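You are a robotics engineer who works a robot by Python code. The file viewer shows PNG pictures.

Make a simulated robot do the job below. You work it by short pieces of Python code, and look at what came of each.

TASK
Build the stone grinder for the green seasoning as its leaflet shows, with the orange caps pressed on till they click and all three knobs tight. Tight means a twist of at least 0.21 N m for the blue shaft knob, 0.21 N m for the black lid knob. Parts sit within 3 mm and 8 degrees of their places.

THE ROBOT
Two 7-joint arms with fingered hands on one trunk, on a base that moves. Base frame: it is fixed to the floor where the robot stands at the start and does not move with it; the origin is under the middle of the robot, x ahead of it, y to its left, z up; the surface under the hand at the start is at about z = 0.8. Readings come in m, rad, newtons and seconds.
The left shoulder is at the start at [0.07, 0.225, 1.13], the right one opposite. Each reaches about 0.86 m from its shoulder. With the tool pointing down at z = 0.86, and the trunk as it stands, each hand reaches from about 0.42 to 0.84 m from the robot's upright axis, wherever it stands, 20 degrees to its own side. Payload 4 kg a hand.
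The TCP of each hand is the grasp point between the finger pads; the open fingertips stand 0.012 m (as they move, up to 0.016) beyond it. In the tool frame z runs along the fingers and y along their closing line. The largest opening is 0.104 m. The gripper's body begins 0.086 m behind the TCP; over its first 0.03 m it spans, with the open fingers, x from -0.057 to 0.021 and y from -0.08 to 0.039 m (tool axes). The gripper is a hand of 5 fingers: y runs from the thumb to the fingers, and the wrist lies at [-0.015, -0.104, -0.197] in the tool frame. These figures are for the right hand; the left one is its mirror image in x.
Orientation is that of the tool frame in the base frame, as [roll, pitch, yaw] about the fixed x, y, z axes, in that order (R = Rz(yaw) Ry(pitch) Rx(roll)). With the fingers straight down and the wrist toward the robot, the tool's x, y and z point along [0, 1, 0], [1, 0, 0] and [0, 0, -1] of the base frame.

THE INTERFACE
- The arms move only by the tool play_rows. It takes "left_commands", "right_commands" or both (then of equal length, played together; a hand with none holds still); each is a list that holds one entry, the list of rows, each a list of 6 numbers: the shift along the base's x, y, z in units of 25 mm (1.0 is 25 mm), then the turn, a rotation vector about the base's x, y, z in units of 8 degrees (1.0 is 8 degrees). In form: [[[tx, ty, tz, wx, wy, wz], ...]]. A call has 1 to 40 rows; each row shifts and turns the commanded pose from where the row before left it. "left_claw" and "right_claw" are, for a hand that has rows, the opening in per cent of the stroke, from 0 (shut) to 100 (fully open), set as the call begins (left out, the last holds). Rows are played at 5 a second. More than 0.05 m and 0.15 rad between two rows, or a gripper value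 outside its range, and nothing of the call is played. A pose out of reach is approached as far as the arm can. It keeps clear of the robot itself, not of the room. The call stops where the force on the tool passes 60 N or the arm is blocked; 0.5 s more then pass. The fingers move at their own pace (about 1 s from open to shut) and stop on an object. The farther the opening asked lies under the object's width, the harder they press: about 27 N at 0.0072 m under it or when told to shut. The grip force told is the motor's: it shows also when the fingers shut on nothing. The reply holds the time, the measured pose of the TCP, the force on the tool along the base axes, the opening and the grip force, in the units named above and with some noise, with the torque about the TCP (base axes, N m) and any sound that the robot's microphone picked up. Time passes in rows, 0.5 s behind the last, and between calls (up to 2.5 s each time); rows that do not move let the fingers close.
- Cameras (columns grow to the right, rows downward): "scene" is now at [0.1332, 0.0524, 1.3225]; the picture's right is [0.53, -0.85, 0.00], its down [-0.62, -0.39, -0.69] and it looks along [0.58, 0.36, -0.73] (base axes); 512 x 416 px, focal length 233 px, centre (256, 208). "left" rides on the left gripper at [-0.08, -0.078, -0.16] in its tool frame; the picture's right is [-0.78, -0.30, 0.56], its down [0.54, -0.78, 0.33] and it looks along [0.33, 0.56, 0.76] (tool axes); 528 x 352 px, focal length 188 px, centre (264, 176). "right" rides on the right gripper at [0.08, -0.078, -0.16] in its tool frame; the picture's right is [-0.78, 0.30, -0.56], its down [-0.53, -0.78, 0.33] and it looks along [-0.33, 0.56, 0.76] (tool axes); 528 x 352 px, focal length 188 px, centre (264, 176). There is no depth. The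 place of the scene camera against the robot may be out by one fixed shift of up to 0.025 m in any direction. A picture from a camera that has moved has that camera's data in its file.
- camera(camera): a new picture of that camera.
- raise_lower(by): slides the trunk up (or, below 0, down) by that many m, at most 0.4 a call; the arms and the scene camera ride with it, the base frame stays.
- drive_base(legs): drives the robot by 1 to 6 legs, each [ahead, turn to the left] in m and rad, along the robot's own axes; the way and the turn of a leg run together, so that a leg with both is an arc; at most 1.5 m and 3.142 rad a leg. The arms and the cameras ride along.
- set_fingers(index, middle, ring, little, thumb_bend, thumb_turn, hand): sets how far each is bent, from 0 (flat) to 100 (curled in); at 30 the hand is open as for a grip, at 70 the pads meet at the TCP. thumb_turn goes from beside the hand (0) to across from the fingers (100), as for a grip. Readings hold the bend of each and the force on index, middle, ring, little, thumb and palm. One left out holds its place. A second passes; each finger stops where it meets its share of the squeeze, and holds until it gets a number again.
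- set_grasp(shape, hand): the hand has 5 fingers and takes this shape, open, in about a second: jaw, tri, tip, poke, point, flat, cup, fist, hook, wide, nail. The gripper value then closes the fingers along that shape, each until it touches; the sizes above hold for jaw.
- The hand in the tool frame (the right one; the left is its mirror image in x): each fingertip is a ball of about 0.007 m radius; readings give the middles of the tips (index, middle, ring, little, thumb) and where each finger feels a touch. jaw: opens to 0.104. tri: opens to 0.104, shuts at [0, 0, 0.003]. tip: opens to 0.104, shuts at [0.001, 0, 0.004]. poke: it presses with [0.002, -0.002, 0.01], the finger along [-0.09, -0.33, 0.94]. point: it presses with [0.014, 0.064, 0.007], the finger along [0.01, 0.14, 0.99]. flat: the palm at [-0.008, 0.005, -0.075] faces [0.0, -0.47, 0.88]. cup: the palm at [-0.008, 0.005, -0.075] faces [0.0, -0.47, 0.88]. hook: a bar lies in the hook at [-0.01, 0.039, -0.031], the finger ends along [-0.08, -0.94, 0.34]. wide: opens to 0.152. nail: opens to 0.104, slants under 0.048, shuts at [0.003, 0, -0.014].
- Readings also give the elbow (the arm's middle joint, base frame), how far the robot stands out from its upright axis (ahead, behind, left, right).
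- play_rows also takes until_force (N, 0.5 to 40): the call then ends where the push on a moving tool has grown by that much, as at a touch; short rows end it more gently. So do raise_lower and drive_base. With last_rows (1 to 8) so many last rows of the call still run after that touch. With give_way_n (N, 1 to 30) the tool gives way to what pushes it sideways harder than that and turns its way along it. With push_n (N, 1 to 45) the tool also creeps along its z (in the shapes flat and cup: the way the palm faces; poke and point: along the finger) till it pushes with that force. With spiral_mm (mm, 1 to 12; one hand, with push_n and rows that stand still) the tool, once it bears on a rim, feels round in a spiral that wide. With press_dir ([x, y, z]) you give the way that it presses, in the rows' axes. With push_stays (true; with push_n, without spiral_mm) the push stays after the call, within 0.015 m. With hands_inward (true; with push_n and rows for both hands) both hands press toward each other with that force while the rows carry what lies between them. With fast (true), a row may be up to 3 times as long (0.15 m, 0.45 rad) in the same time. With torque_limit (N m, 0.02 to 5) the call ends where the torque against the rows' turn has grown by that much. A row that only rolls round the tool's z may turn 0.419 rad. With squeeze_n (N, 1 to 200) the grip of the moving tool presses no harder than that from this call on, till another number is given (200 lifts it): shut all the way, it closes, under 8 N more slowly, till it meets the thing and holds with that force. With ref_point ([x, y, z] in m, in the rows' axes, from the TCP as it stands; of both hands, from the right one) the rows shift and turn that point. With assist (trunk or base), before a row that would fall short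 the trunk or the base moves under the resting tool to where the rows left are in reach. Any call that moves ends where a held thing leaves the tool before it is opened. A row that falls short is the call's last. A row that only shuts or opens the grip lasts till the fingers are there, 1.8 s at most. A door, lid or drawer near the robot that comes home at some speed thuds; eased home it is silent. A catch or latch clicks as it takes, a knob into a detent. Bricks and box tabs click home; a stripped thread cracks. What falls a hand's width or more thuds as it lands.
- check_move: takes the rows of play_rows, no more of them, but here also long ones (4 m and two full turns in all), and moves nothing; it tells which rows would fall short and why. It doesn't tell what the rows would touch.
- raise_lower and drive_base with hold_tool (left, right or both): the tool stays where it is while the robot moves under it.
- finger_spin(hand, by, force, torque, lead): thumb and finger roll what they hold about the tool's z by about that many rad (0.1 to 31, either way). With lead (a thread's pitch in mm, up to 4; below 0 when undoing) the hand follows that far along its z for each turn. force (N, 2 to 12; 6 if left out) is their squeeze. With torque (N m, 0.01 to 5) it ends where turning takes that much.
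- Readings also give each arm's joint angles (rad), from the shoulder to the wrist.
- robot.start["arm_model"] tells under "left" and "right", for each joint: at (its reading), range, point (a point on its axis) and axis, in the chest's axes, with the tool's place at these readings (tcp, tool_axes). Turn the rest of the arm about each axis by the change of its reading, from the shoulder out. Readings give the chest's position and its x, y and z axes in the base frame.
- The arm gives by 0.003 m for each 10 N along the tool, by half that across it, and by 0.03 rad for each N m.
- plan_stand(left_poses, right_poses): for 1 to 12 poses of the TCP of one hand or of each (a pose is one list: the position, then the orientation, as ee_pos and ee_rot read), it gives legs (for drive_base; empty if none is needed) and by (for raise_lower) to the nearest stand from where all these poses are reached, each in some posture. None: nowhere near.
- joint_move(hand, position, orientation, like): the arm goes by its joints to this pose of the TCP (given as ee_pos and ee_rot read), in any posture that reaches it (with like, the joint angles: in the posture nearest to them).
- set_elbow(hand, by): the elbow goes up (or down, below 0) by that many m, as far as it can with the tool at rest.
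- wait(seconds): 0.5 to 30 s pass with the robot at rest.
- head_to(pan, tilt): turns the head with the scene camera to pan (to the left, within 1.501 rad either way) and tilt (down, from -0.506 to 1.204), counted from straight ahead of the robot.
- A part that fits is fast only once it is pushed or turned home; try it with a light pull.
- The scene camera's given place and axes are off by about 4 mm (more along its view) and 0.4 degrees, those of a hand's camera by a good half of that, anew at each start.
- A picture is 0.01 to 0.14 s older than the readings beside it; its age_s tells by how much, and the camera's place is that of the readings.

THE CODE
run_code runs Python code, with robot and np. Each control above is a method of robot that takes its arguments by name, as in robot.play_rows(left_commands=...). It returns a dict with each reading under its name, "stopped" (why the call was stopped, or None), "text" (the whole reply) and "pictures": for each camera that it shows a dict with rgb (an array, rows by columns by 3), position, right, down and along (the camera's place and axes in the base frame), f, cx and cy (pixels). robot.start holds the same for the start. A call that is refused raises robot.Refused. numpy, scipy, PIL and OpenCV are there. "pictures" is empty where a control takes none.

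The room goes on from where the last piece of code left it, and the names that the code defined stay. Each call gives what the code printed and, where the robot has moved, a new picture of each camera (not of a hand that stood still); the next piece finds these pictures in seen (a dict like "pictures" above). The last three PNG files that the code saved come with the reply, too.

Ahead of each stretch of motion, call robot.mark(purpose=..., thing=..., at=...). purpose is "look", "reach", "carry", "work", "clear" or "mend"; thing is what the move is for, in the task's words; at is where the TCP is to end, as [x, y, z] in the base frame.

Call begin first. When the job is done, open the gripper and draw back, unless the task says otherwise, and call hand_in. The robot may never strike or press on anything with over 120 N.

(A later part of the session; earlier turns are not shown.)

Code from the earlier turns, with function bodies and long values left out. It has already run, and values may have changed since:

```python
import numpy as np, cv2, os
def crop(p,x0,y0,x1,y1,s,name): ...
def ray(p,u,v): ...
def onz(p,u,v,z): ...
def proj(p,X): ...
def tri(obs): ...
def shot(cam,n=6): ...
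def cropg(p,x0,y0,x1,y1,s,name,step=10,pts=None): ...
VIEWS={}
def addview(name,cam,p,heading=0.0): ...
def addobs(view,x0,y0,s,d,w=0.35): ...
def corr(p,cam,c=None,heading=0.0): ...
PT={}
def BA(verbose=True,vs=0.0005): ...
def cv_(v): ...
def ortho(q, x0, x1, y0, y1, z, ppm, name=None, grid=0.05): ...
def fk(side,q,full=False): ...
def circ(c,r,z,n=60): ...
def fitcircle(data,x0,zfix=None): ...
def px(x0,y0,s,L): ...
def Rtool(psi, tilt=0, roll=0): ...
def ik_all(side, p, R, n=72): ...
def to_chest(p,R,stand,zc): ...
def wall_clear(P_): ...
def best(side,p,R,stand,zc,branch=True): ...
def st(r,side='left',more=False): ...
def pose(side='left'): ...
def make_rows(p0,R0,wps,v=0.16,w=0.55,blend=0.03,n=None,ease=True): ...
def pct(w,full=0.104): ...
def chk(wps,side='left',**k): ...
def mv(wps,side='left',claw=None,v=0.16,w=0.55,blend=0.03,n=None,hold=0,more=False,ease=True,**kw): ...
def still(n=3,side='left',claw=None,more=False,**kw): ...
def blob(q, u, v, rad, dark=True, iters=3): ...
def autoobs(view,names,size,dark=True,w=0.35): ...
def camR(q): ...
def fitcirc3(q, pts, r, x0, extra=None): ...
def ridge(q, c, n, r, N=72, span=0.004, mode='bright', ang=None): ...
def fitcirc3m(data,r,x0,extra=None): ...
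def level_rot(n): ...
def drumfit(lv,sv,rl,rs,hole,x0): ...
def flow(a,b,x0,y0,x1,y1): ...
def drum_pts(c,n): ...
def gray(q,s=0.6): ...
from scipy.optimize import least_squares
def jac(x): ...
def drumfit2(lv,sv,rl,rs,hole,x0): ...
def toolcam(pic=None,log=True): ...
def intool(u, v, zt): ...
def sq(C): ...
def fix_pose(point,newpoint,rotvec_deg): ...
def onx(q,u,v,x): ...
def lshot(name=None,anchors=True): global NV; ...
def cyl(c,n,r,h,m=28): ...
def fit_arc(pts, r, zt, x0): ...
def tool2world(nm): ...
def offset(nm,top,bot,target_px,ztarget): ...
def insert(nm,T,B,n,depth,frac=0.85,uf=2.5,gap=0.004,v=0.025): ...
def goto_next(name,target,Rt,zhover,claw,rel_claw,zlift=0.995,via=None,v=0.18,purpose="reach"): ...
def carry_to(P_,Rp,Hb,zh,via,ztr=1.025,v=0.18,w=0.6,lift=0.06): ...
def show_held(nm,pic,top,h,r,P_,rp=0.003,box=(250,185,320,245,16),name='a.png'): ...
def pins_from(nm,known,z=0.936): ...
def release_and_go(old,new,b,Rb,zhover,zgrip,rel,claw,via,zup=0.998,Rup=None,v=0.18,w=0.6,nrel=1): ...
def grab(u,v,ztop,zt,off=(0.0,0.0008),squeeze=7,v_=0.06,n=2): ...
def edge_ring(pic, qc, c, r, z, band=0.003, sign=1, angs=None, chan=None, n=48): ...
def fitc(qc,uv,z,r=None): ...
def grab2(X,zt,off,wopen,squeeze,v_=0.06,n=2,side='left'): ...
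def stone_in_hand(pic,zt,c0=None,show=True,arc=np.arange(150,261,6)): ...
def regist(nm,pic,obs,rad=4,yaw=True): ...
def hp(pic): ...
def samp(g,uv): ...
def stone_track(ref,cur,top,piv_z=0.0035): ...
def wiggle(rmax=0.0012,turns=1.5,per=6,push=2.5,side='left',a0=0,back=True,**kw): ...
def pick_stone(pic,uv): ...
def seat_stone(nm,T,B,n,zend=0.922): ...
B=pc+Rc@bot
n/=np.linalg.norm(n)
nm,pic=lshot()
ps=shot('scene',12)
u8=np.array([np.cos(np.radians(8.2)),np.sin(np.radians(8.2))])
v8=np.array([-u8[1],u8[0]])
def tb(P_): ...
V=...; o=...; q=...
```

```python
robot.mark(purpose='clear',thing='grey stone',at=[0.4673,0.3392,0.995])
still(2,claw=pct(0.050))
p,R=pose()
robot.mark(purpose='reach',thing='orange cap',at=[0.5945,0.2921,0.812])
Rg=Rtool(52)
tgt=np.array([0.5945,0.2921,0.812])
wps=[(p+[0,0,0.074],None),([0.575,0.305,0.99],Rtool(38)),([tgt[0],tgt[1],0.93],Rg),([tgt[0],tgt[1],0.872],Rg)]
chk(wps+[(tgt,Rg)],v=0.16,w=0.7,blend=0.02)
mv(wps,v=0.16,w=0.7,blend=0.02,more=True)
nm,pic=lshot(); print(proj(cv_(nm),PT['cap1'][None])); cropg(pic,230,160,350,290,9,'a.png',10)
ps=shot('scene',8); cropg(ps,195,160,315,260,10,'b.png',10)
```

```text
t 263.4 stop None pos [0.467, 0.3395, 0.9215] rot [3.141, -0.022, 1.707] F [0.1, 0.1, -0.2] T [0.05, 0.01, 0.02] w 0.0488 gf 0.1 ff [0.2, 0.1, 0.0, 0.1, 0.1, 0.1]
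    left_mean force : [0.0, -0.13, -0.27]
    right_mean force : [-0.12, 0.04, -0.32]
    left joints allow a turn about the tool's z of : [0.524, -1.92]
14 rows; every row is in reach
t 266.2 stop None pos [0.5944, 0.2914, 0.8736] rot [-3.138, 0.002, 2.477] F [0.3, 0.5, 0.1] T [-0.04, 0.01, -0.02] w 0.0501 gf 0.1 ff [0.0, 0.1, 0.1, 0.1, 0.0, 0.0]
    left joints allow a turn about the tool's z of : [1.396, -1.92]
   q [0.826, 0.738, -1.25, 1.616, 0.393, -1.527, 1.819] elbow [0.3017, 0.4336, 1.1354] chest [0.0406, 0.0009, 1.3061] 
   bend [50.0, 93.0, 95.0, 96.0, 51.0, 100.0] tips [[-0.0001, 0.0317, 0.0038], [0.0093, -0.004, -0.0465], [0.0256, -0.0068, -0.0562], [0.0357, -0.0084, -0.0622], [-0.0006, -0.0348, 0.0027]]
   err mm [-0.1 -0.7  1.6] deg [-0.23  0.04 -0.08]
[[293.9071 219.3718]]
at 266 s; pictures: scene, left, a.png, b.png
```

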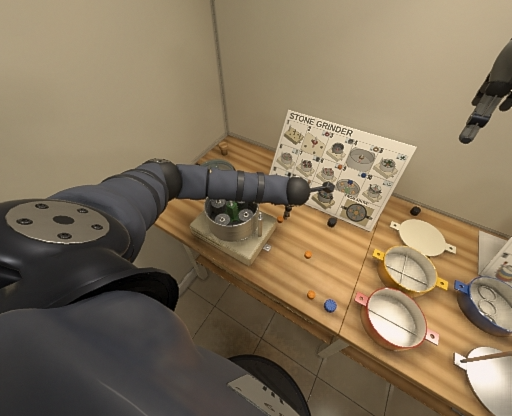

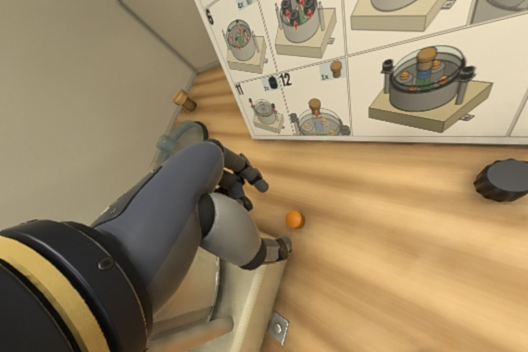

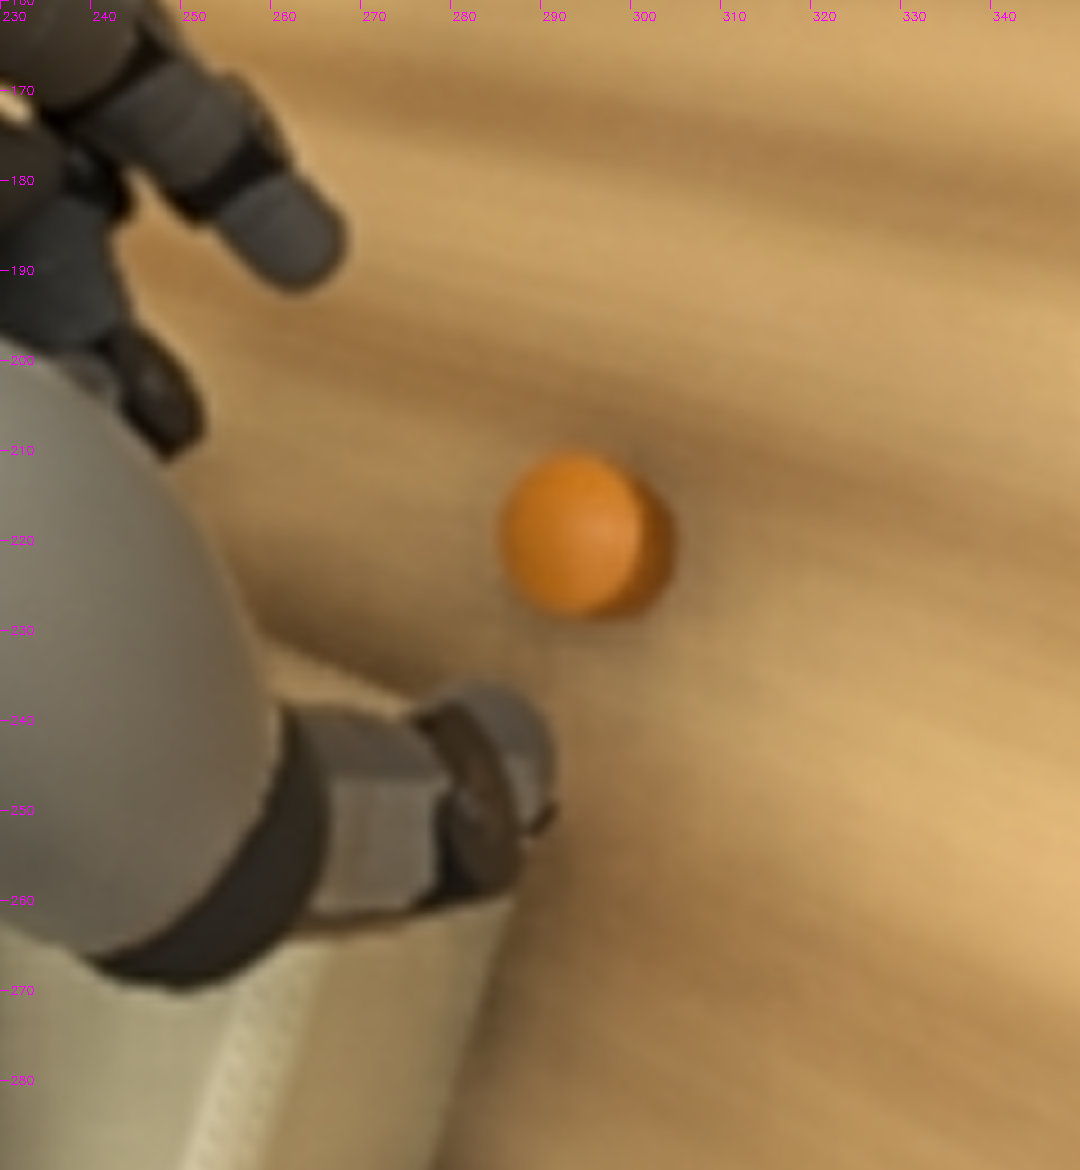

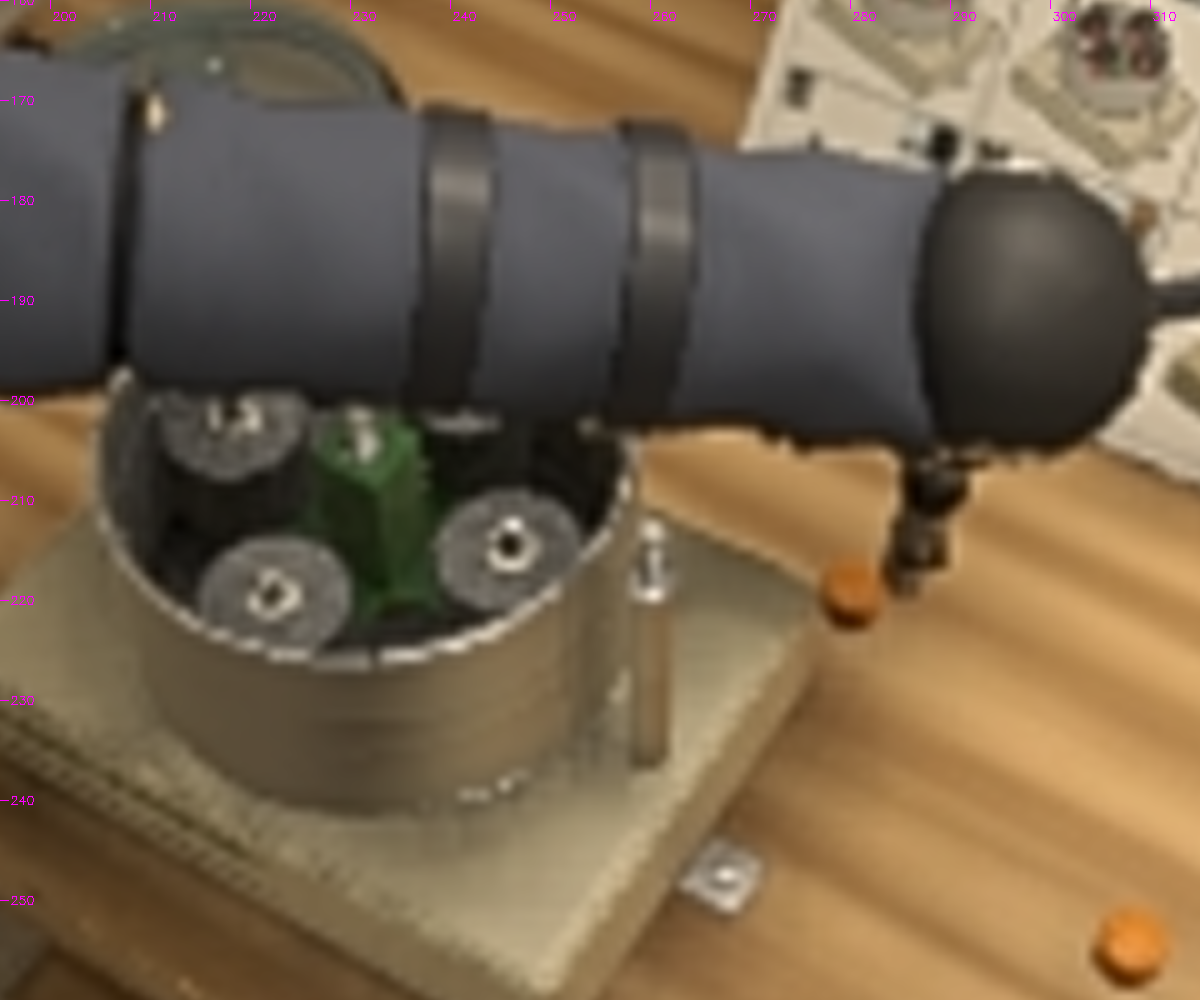

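```python
def cap_in_tool(pic,uv,zt,angs=None):
    qt=toolcam(); c0=intool(*uv,zt)
    for _ in range(2):
        o=edge_ring(pic,qt,c0,0.0108,zt,band=0.003,sign=-1,chan=lambda g:g[...,0]-0.8*g[...,2],angs=angs); x,s=fitc(qt,o,zt); c0=np.array([x[0],x[1],zt])
    print('cap',x,round(s,2),len(o)); return c0,o
p,R=pose(); pic16=shot('left',12)
c0,o=cap_in_tool(pic16,(293.5,219.3),p[2]-0.8105)
cropg(pic16,275,200,315,240,20,'b.png',10,pts=o[:,:2])
d=R@np.array([c0[0]+0.0002,c0[1]+0.0006,0]); print(d)
assert np.linalg.norm(d)<0.004
r=mv([(p+d+[0,0,-0.012],None),([p[0]+d[0],p[1]+d[1],0.8112],None)],v=0.025,blend=0.003,ease=False,claw=pct(0.033),until_force=2.5,more=True)
nm,pic=lshot(); cropg(pic,240,185,300,245,18,'a.png',10)
```

```text
cap [0.0009 0.0033 0.0107] 0.42 48
[ 0.0015  0.0037 -0.    ]
Traceback (most recent call last):
  File "code123", line 10, in <module>
    assert np.linalg.norm(d)<0.004
           ^^^^^^^^^^^^^^^^^^^^^^^
AssertionError
at 266 s; pictures: b.png
```

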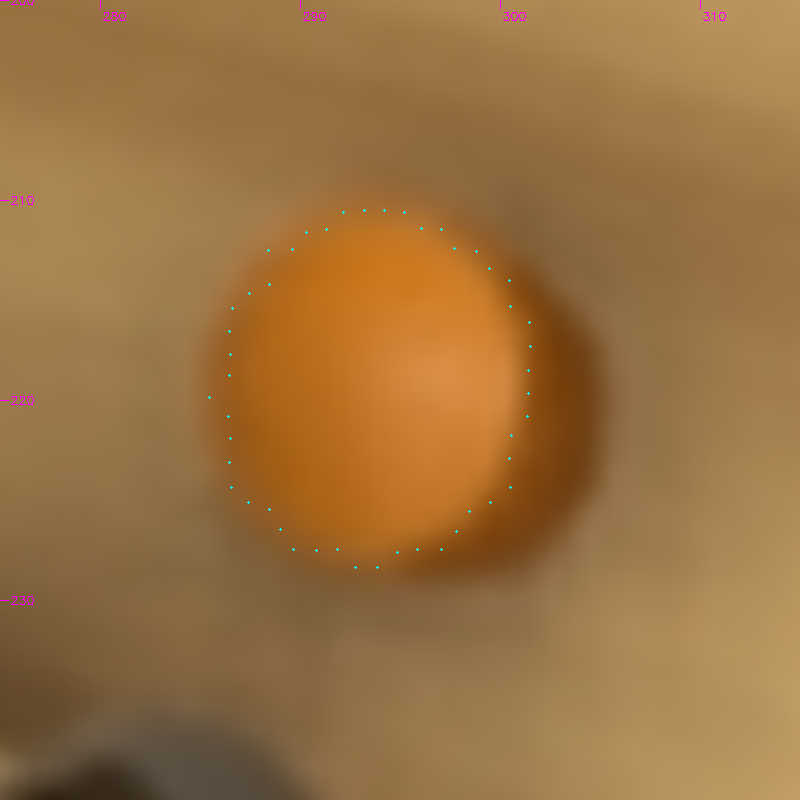

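```python
d=R@np.array([0.0007,0.0033,0])
r=mv([(p+d+[0,0,-0.012],None),([p[0]+d[0],p[1]+d[1],0.8118],None)],v=0.025,blend=0.003,ease=False,claw=pct(0.033),until_force=2.5,more=True)
nm,pic=lshot(); cropg(pic,240,185,300,245,18,'a.png',10)
```

```text
t 269.9 stop stopped in row 13 (left hand): the force on the tool changed by as much as was asked; the commanded pose now lies on the row's line, as far along as the tool got pos [0.5971, 0.2952, 0.8118] rot [-3.139, 0.001, 2.477] F [1.1, -0.3, 1.4] T [0.05, 0.11, -0.02] w 0.0354 gf 0.1 ff [0.1, 0.0, 0.0, 1.8, 0.1, 0.0]
    left_touch : [None, None, None, [0.0403, -0.0062, -0.0429], None]
    left joints allow a turn about the tool's z of : [1.396, -1.571]
    stopped in row 13 (left hand) : the force on the tool changed by as much as was asked; the commanded pose now lies on the row's line, as far along as the tool got
   q [0.771, 0.672, -1.297, 1.445, 0.335, -1.389, 1.852] elbow [0.2998, 0.4161, 1.118] chest [0.0405, 0.0008, 1.3059] 
   bend [57.0, 93.0, 95.0, 96.0, 56.0, 100.0] tips [[0.0008, 0.0237, 0.0036], [0.0093, -0.004, -0.0465], [0.0256, -0.0068, -0.0562], [0.0369, -0.0079, -0.0606], [-0.0003, -0.0249, 0.0027]]
   err mm [1.2 0.8 0. ] deg [0.08 0.01 0.  ]
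at 270 s; pictures: scene, left, a.png
```

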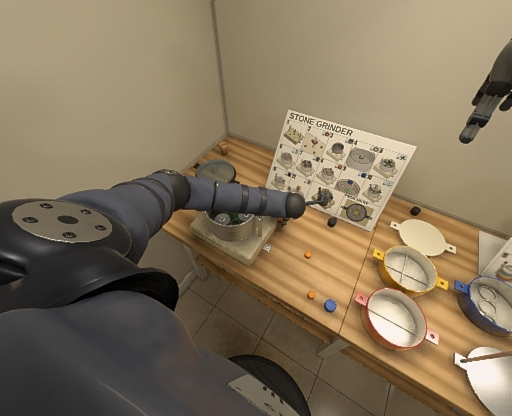

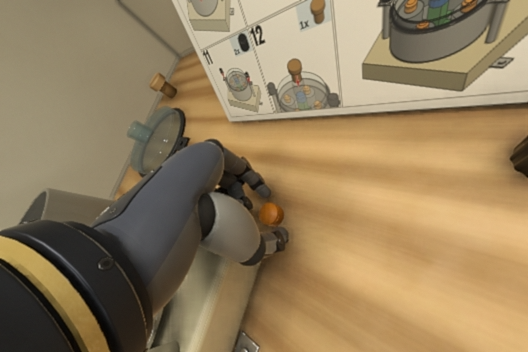

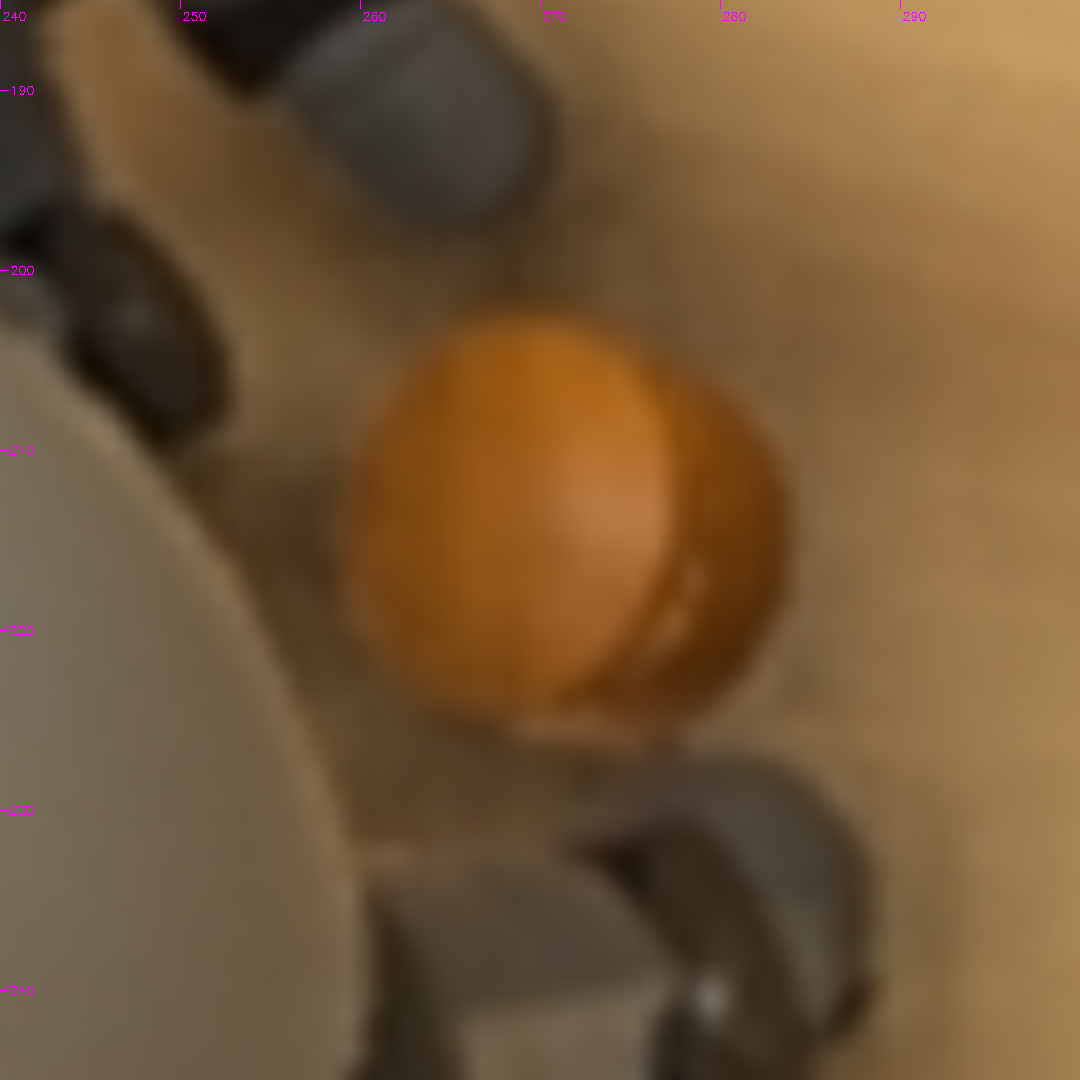

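```python
pic16=shot('left',8); c0,o=cap_in_tool(pic16,(268.3,213.5),0.0015)
r=still(2,claw=0,squeeze_n=10,more=True)
nm,pic=lshot(); ref=shot('left',12); c0,o=cap_in_tool(ref,(268.3,213.5),0.0015); cropg(ref,240,185,300,245,18,'a.png',10,pts=o[:,:2])
```

```text
cap [ 0.0006 -0.001   0.0109] 0.77 48
t 271.4 stop None pos [0.5951, 0.2958, 0.812] rot [-3.138, 0.001, 2.478] F [0.5, 1.0, 0.3] T [0.0, -0.01, 0.02] w 0.0189 gf 10.0 ff [8.0, 0.0, 0.0, 0.0, 6.9, 0.0]
    left_mean force : [1.82, 0.08, 1.1]
    left_touch : [[0.0001, 0.0114, 0.0029], None, None, None, [0.0024, -0.0119, 0.0024]]
    right_mean force : [0.27, -0.22, -0.15]
    left joints allow a turn about the tool's z of : [1.396, -1.571]
   q [0.77, 0.675, -1.297, 1.452, 0.333, -1.389, 1.855] elbow [0.3014, 0.4154, 1.1162] chest [0.0403, 0.001, 1.3059] 
   bend [64.0, 95.0, 98.0, 99.0, 62.0, 100.0] tips [[-0.0012, 0.014, 0.0047], [0.0083, -0.0042, -0.0511], [0.0246, -0.0072, -0.0588], [0.0355, -0.0076, -0.065], [-0.0002, -0.0161, 0.0017]]
cap [0.0015 0.0011 0.0109] 0.51 48
at 271 s; pictures: scene, left, a.png
```

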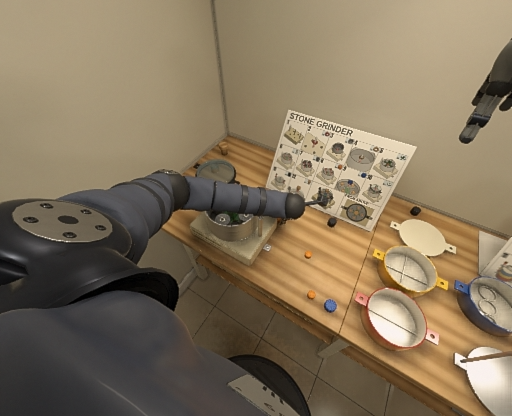

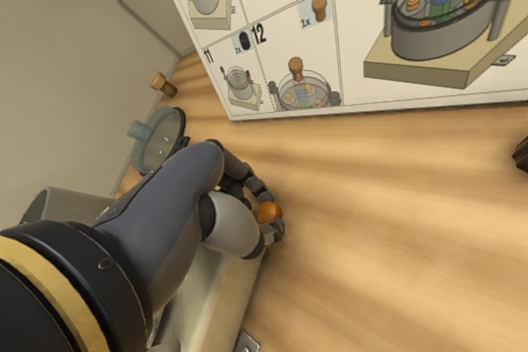

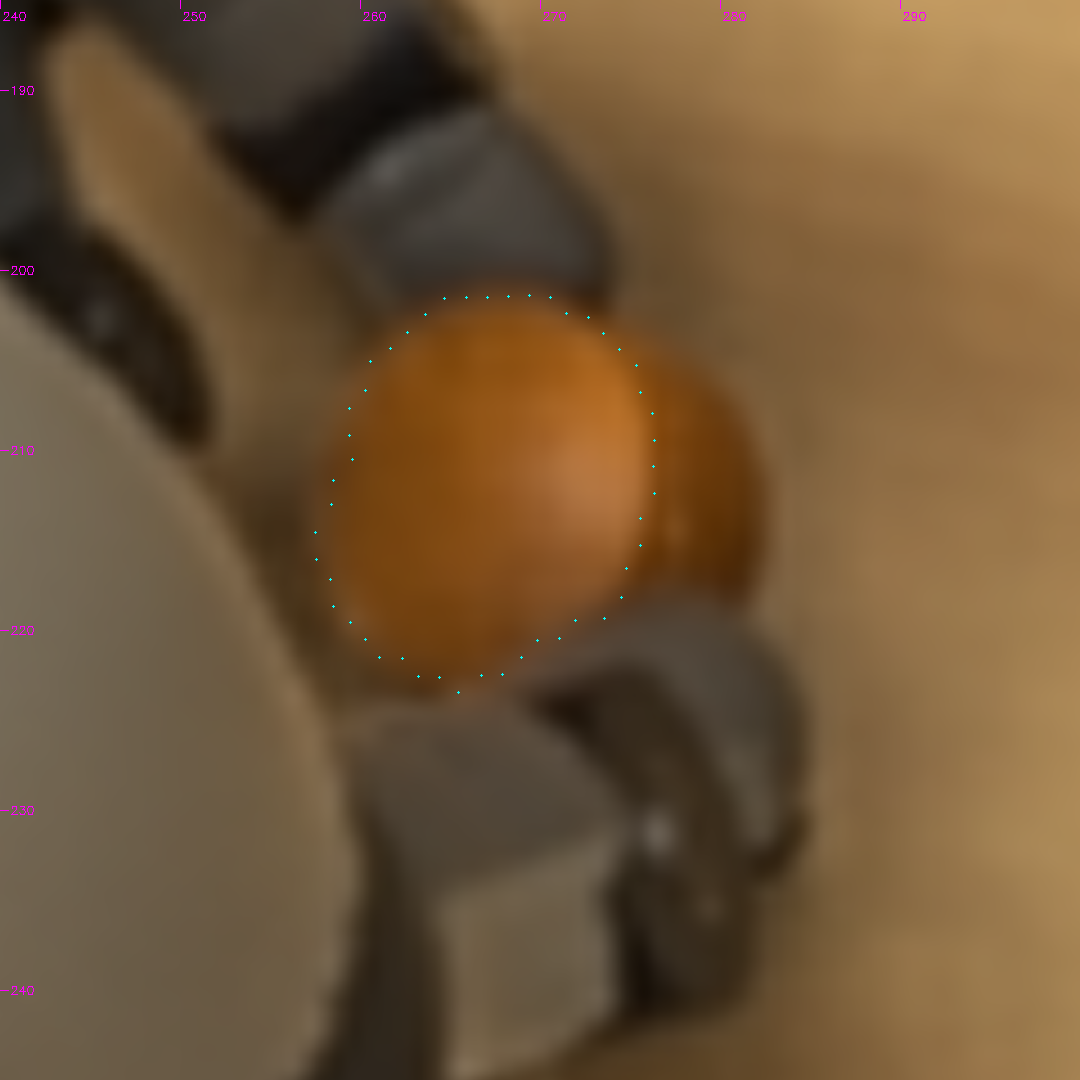

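```python
robot.mark(purpose='carry',thing='orange cap',at=[0.466,0.338,0.94])
Rp=Rtool(12)
p,R=pose(); pt=np.array([0.466,0.3385,0])-Rp@np.array([0.0012,0.0,0])
wps=[(p+[0.001,0,0.075],None),([0.585,0.30,1.0],Rtool(42)),([pt[0],pt[1],1.002],Rp),([pt[0],pt[1],0.982],Rp)]
chk(wps,v=0.16,w=0.6,blend=0.02); mv(wps,v=0.16,w=0.6,blend=0.02,more=True)
nm,pic=lshot(); print(proj(cv_(nm),PT['pR'][None])); cropg(pic,240,185,310,245,16,'a.png',10)
```

```text
13 rows; every row is in reach
t 274.5 stop None pos [0.4663, 0.3365, 0.9822] rot [3.141, 0.0, 1.782] F [-0.3, -0.6, 0.9] T [0.01, -0.04, -0.04] w 0.0163 gf 9.8 ff [8.4, 0.0, 0.0, 0.0, 7.8, 0.0]
    left_touch : [[-0.0003, 0.0101, 0.0035], None, None, None, [-0.0004, -0.011, 0.0025]]
    left joints allow a turn about the tool's z of : [4.014, -1.745]
   q [0.747, 1.431, -1.19, 2.295, 0.541, -1.089, 1.344] elbow [0.1624, 0.5484, 1.2658] chest [0.0407, 0.0011, 1.306] 
   bend [64.0, 100.0, 100.0, 100.0, 64.0, 100.0] tips [[-0.0012, 0.014, 0.0047], [0.0072, -0.0033, -0.0589], [0.0258, -0.0057, -0.0651], [0.0373, -0.0056, -0.0695], [-0.0022, -0.0156, 0.0031]]
   err mm [ 0.1 -0.8  0.2] deg [ 0.01 -0.03  0.1 ]
[[287.1394 220.1753]]
at 274 s; pictures: scene, left, a.png
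```

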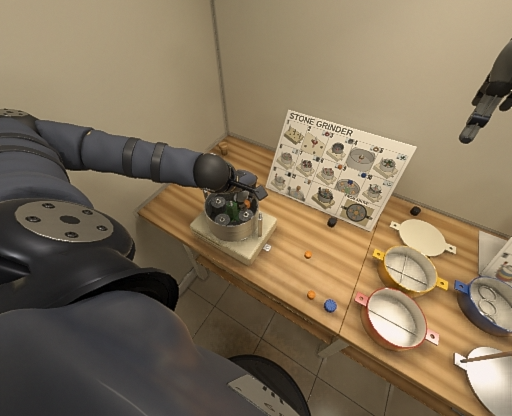

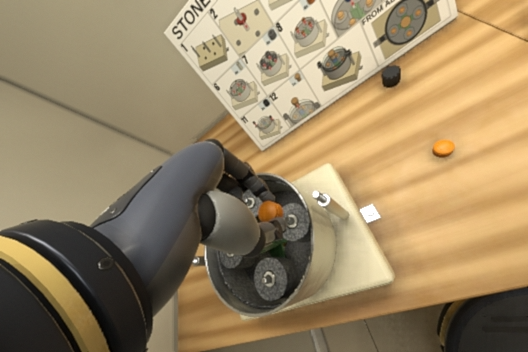

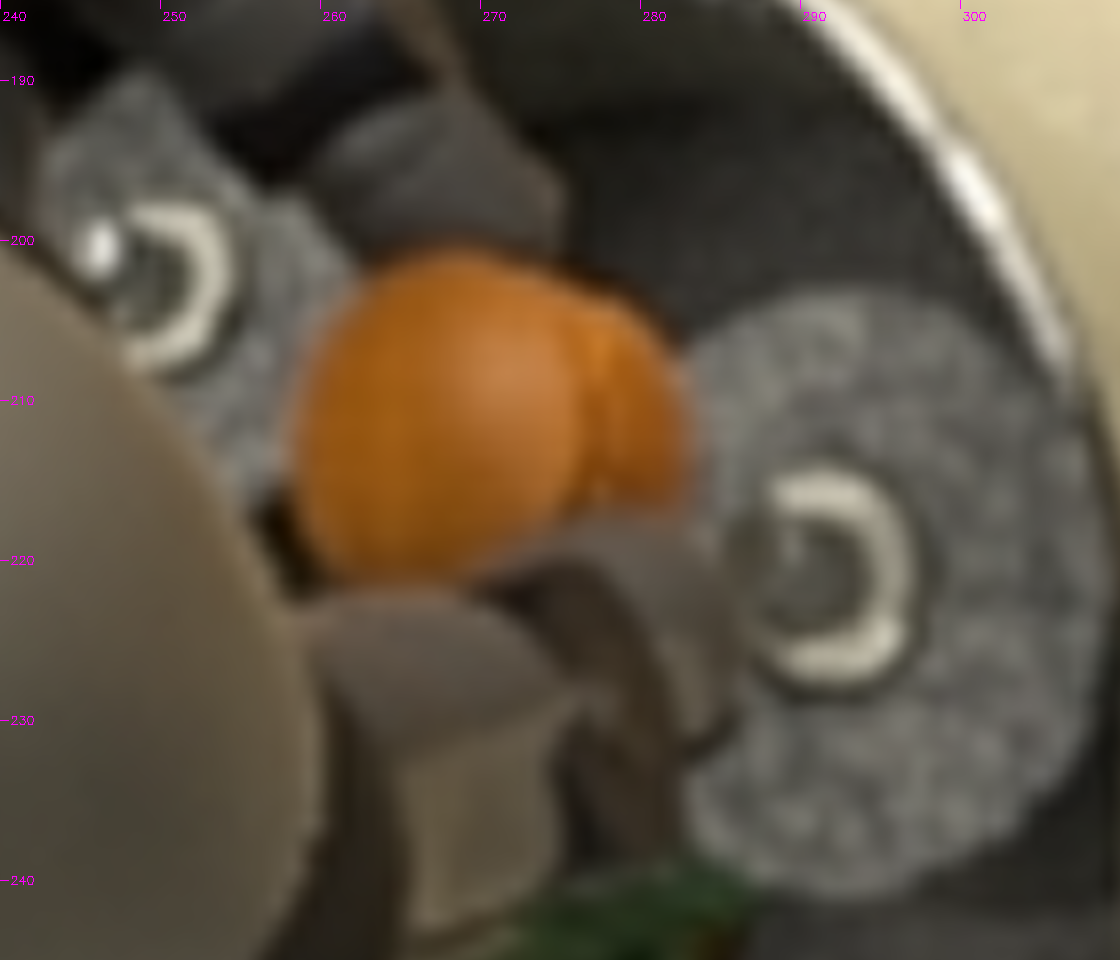

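```python
pic16=shot('left',16); q=cv_(nm); qt=toolcam()
def cap_fit(pic,zt=0.0015,x0=(0.001,0.001)):
    # dome rim (r 0.0108) from its free left/upper side and the body's bottom arc on the right
    qt=toolcam(); ch=lambda g:g[...,0]-1.0*g[...,2]
    o1=edge_ring(pic,qt,x0,0.0108,zt,band=0.003,sign=-1,chan=ch,angs=np.arange(-20,131,6))
    o2=edge_ring(pic,qt,x0,0.0108,zt+0.0105,band=0.003,sign=-1,chan=ch,angs=np.arange(150,225,6))
    a,sa=fitc(qt,o1,zt,0.0108); b,sb=fitc(qt,o2,zt+0.0105,0.0108); print('dome',a[:2],round(sa,2),'bottom',b[:2],round(sb,2))
    return a,b,np.vstack([o1,o2])[:,:2]
a0,b0,_=cap_fit(ref); a,b,o=cap_fit(pic16)
def bush_ring(pic,q,uv,z=0.925):
    c=onz(q,*uv,z); o=edge_ring(pic,q,c,0.008,z,band=0.0022,sign=-1,n=36); o=o[o[:,2]>np.percentile(o[:,2],35)]
    x,s=fitc(q,o,z,0.008); print('bush ring',x[:2],round(s,2)); return np.array([x[0],x[1],0.936]),o[:,:2]
T,o2=bush_ring(pic16,q,(291.5,221)); print('pin px pred',proj(q,T[None]), 'pin top seen',onz(q,287.6,219.2,0.936))
e=dict(pic16); e['rgb']=np.clip(pic16['rgb'].astype(float)*1.6,0,255).astype(np.uint8)
cropg(e,250,192,305,235,20,'a.png',10,pts=np.vstack([o,o2,proj(q,circ(T,0.003,0.936,16))]))
pc,Rc=tool2world(nm); print(pc+Rc@np.array([a[0],a[1],0.012]))
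```

```text
dome [0.0015 0.0011] 0.32 bottom [-0.0189 -0.0004] 1.43
dome [0.0012 0.0014] 0.39 bottom [-0.02   -0.0011] 1.41
bush ring [0.4657 0.3386] 0.3
pin px pred [[286.8863 219.6455]] pin top seen [0.4659 0.3376 0.936 ]
[0.467  0.3379 0.969 ]
at 274 s; pictures: a.png
```

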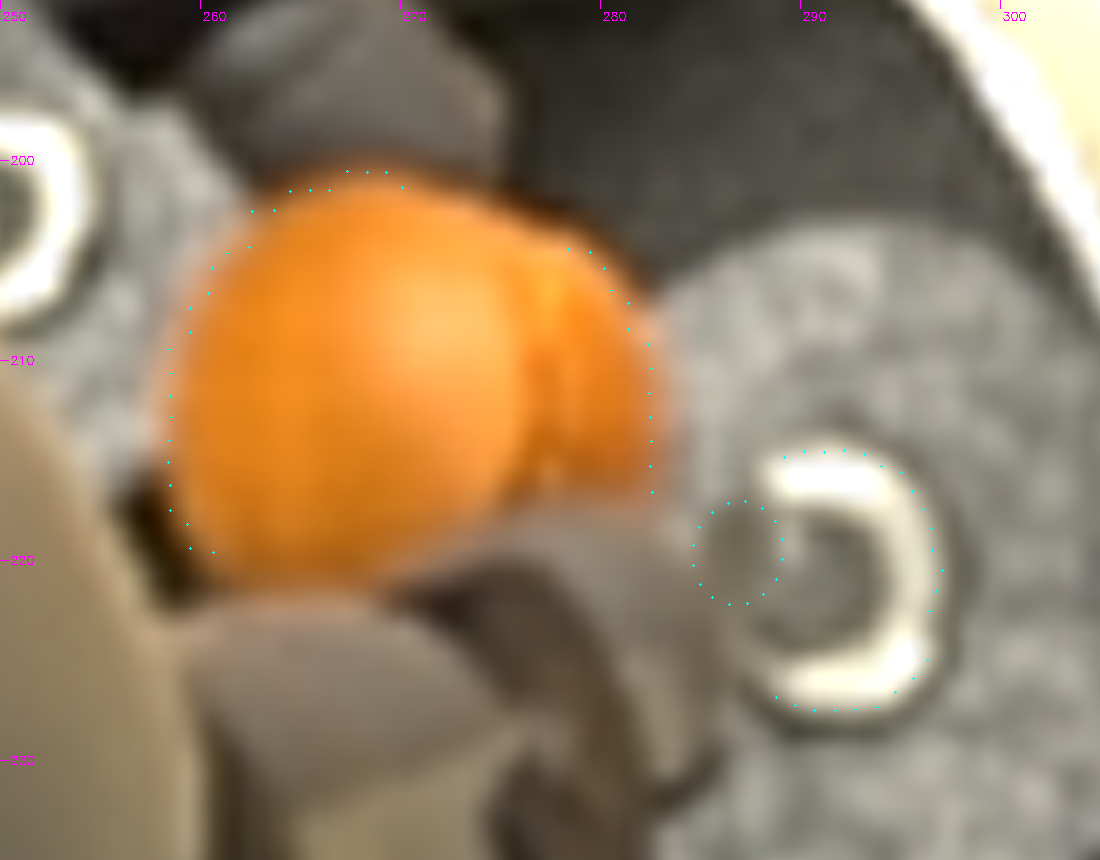

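```python
def fitc(qc,uv,z,r=None,c0=None):
    Pp=np.array([onz(qc,u,v,z)[:2] for u,v in uv[:,:2]]); x0=[*(Pp.mean(0) if c0 is None else c0[:2]),0.01]
    s=least_squares(lambda x:(np.linalg.norm(Pp-x[:2],axis=1)-(x[2] if r is None else r))*1000,x0,loss='soft_l1',f_scale=0.3)
    return s.x,np.std(s.fun)
def cap_fit(pic,zt=0.0,x0=(0.0005,0.0005),h=0.012):
    qt=toolcam(); ch=lambda g:g[...,0]-1.0*g[...,2]
    o1=edge_ring(pic,qt,x0,0.0108,zt,band=0.003,sign=-1,chan=ch,angs=np.arange(-20,131,6))
    o2=edge_ring(pic,qt,x0,0.0108,zt+h,band=0.003,sign=-1,chan=ch,angs=np.arange(150,235,6))
    a,sa=fitc(qt,o1,zt,0.0109,x0); b,sb=fitc(qt,o2,zt+h,0.0109,x0); print('dome',a[:2],round(sa,2),'bottom',b[:2],round(sb,2))
    return a,b,np.vstack([o1,o2])[:,:2]
for zt in (0.0015,0,-0.001):
    print(zt); cap_fit(ref,zt,h=0.012-zt); cap_fit(pic16,zt,h=0.012-zt)
# side view of a cap on the table: heights
q21=cv_('L21'); c=PT['cap3']
pts=np.vstack([proj(q21,circ(c,0.011,z,40)) for z in (0.8,0.808,0.812)])
cropg(VIEWS['L21']['p'],465,70,525,120,20,'a.png',10,pts=pts)
```

```text
0.0015
dome [0.0015 0.0009] 0.39 bottom [0.0013 0.0014] 0.5
dome [0.0011 0.0011] 0.29 bottom [-0.      0.0012] 0.67
0
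dome [0.0006 0.0001] 0.36 bottom [0.0013 0.0014] 0.5
dome [0.0001 0.0003] 0.35 bottom [-0.      0.0012] 0.67
-0.001
dome [-0.     -0.0005] 0.3 bottom [0.0013 0.0014] 0.5
dome [-0.0004 -0.0002] 0.33 bottom [-0.      0.0012] 0.67
at 274 s; pictures: a.png
```

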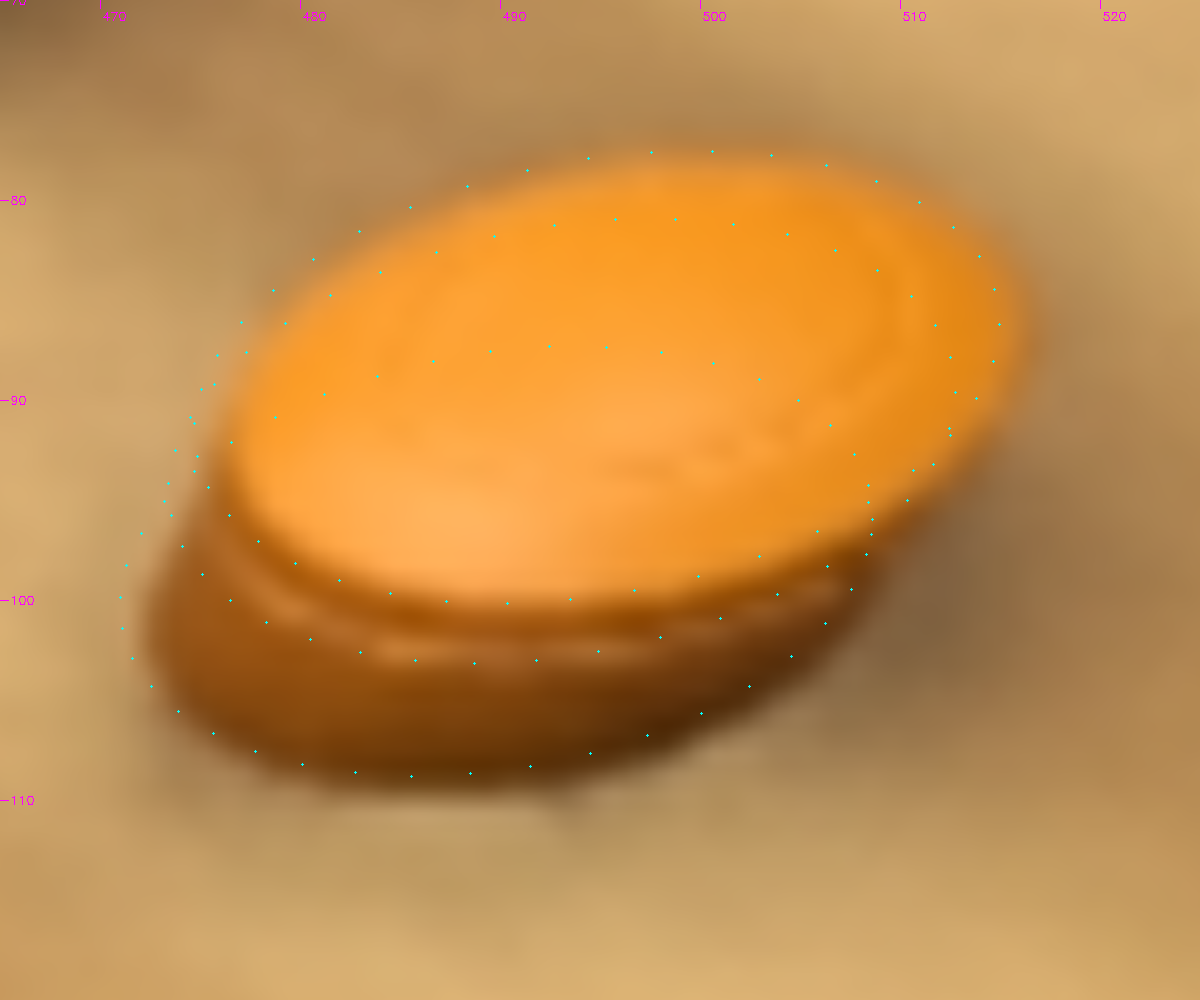

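```python
pc,Rc=tool2world(nm); B=pc+Rc@np.array([-0.0003,0.0004,0.012]); T=np.array([0.4657,0.3383,0.936]); print((T-B)*1000)
r=insert(nm,T,B,np.array([0,0,1.]),0.010,gap=0.006,uf=3,v=0.02)
nm,pic=lshot(); cropg(pic,240,185,310,245,16,'a.png',10)
```

```text
[ -0.651    2.0282 -32.9767]
t 277.0 stop None pos [0.4677, 0.3388, 0.9399] rot [3.139, 0.0, 1.784] F [0.5, 0.4, 2.0] T [0.0, 0.03, 0.03] w 0.0163 gf 10.0 ff [8.4, 0.0, 0.0, 0.1, 7.9, 0.1]
    left_touch : [[0.0001, 0.0103, 0.0037], None, None, None, [0.001, -0.0105, 0.0022]]
    left joints allow a turn about the tool's z of : [0.524, -1.745]
   q [0.668, 1.382, -1.234, 2.222, 0.412, -1.028, 1.405] elbow [0.166, 0.5466, 1.2468] chest [0.0404, 0.0011, 1.306] 
   bend [64.0, 100.0, 100.0, 100.0, 64.0, 100.0] tips [[-0.0012, 0.014, 0.0047], [0.0072, -0.0033, -0.0589], [0.0258, -0.0057, -0.0651], [0.0373, -0.0056, -0.0695], [-0.001, -0.0149, 0.0023]]
   err mm [2.1 0.3 0.7] deg [ 0.02 -0.11  0.11]
at 277 s; pictures: scene, left, a.png
```

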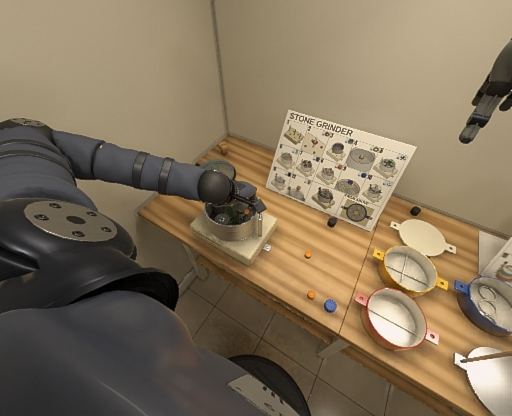

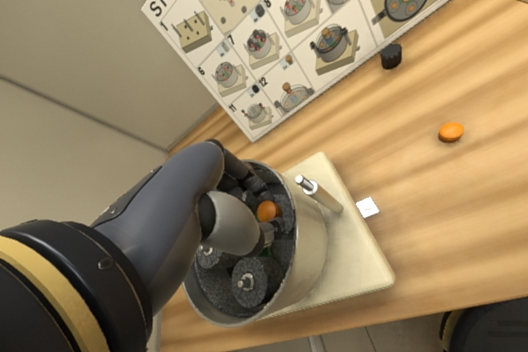

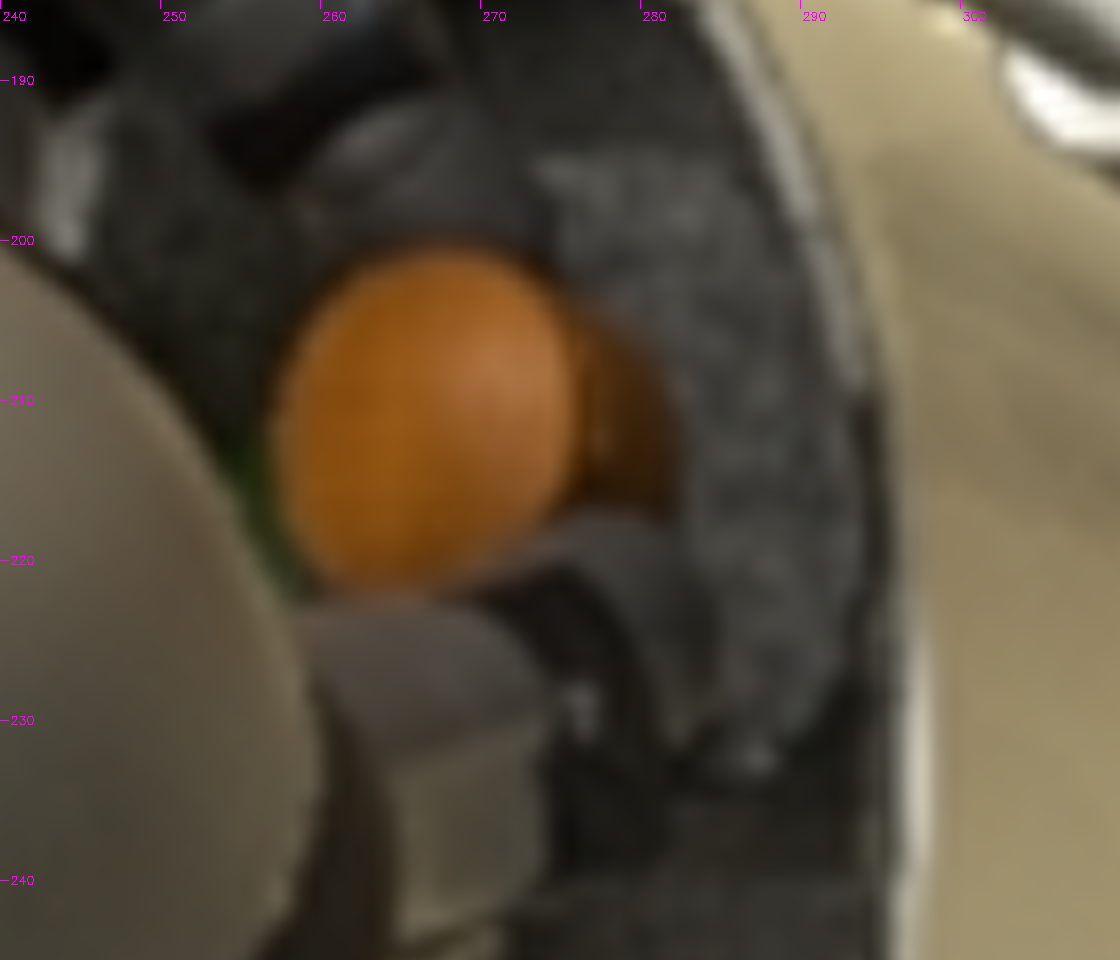

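```python
robot.mark(purpose='work',thing='orange cap',at=[0.4667,0.3388,0.936])
rows=[[0,0,0,0,0,0]]+[[0,0,-0.001/0.025,0,0,0]]*7
r=st(robot.play_rows(left_commands=[rows],left_claw=0,squeeze_n=20,until_force=18),more=True)
print(r['text'][-400:])
nm,pic=lshot(); cropg(pic,240,185,310,245,16,'a.png',10)
```

```text
t 279.1 stop None pos [0.4679, 0.3359, 0.9371] rot [3.134, 0.003, 1.785] F [1.0, -2.5, 6.9] T [0.0, -0.02, -0.01] w 0.016 gf 20.4 ff [17.2, 0.0, 0.0, 0.1, 16.9, 0.0]
    left_touch : [[0.0007, 0.0084, 0.0031], None, None, None, [0.0003, -0.0089, 0.0025]]
    left joints allow a turn about the tool's z of : [0.524, -1.92]
   q [0.658, 1.374, -1.236, 2.213, 0.394, -1.021, 1.415] elbow [0.1669, 0.55, 1.245] chest [0.039, -0.0008, 1.3062] 
   bend [66.0, 100.0, 100.0, 100.0, 64.0, 100.0] tips [[-0.001, 0.0133, 0.0023], [0.0072, -0.0033, -0.0589], [0.0258, -0.0057, -0.0651], [0.0373, -0.0056, -0.0695], [-0.0013, -0.0146, 0.0018]]
, -1.916]
right_elbow: [0.4223, -0.2951, 1.3958]
left joints allow a turn about the tool's z of: [0.524, -1.92]
trunk travel left (down, up): [-0.801, 0.139]
robot x, y, heading: [0.0384, -0.0012, 0.001]
stands out: [0.625, 0.27, 0.615, 0.364]
chest position: [0.039, -0.0008, 1.3062]
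chest axes: [[1.0, 0.0001, 0.0003], [-0.0001, 1.0, 0.0008], [-0.0003, -0.0008, 1.0]]
head pan, tilt: [0.698, 0.901]
at 279 s; pictures: scene, left, a.png
```

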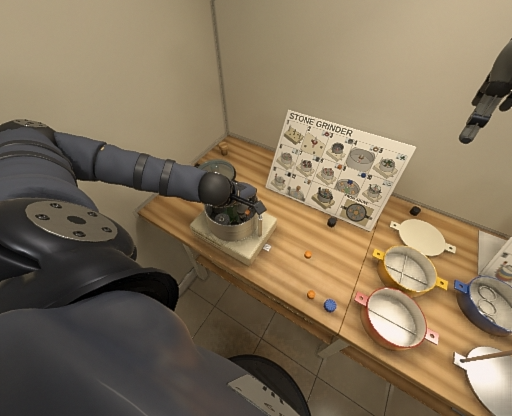

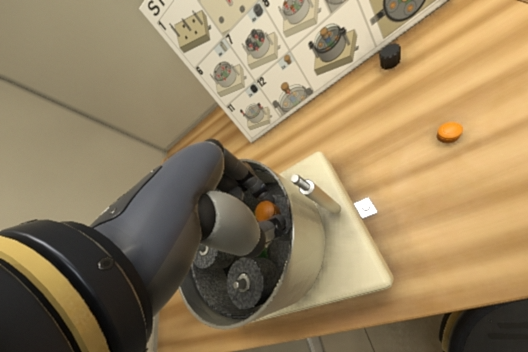

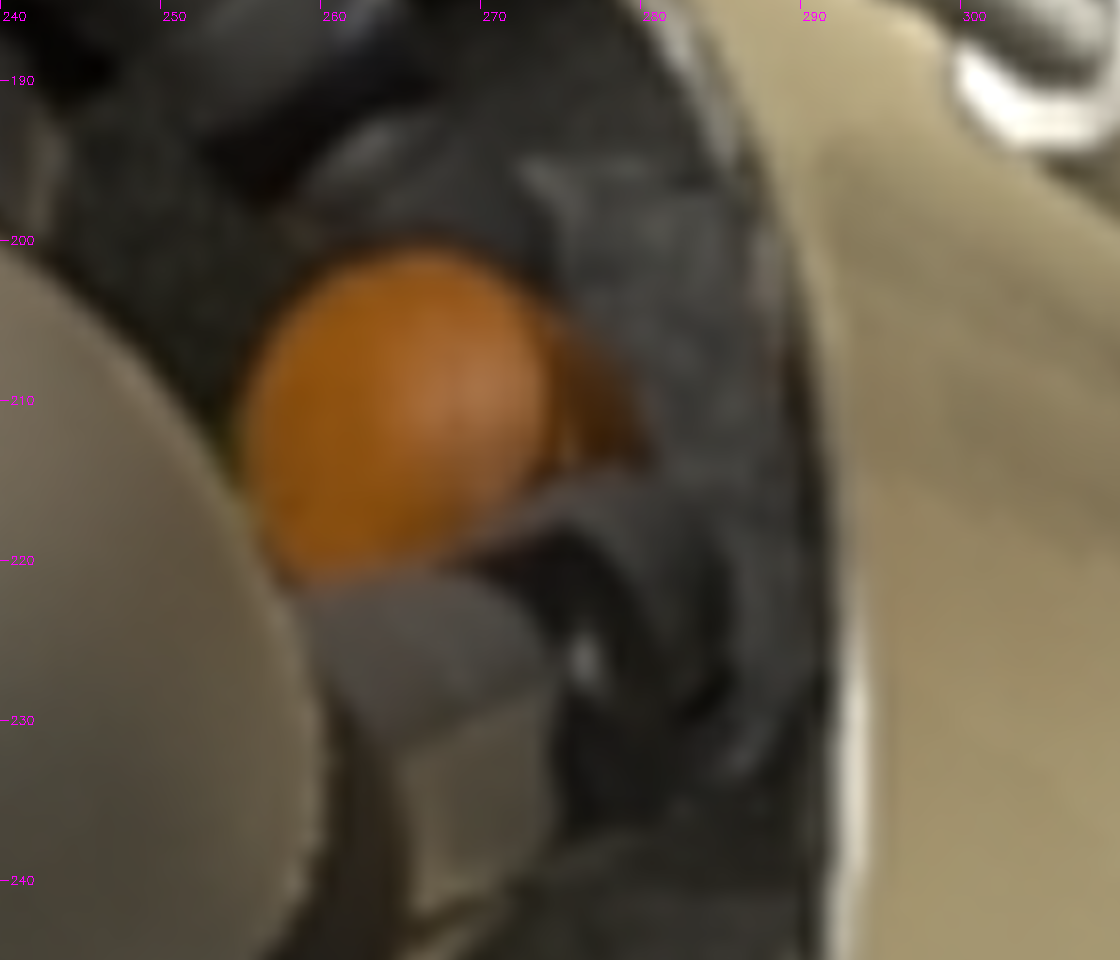

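```python
r=still(5,push_n=20,more=True)
print([l for l in r['text'].split('\n') if 'sound' in l.lower() or 'click' in l.lower() or 'heard' in l.lower()])
nm,pic=lshot(); cropg(pic,240,185,310,245,16,'a.png',10)
```

```text
t 280.3 stop None pos [0.4682, 0.3365, 0.9359] rot [3.128, 0.006, 1.784] F [-0.6, -2.4, 20.1] T [-0.09, 0.0, 0.01] w 0.0162 gf 20.7 ff [22.3, 0.0, 0.0, 0.1, 23.1, 0.1]
    left_mean force : [-0.12, -2.44, 16.73]
    left_touch : [[-0.0016, 0.0105, 0.0049], None, None, None, [-0.0026, -0.011, 0.0039]]
    right_mean force : [0.13, -0.06, -0.37]
    left joints allow a turn about the tool's z of : [0.524, -1.92]
   q [0.653, 1.37, -1.234, 2.206, 0.384, -1.014, 1.421] elbow [0.1665, 0.5468, 1.2424] chest [0.0376, -0.0021, 1.3075] 
   bend [66.0, 100.0, 100.0, 100.0, 64.0, 100.0] tips [[-0.0008, 0.0126, 0.003], [0.0072, -0.0033, -0.0589], [0.0258, -0.0057, -0.0651], [0.0373, -0.0056, -0.0695], [-0.0013, -0.0146, 0.0018]]
[]
at 280 s; pictures: scene, a.png
```

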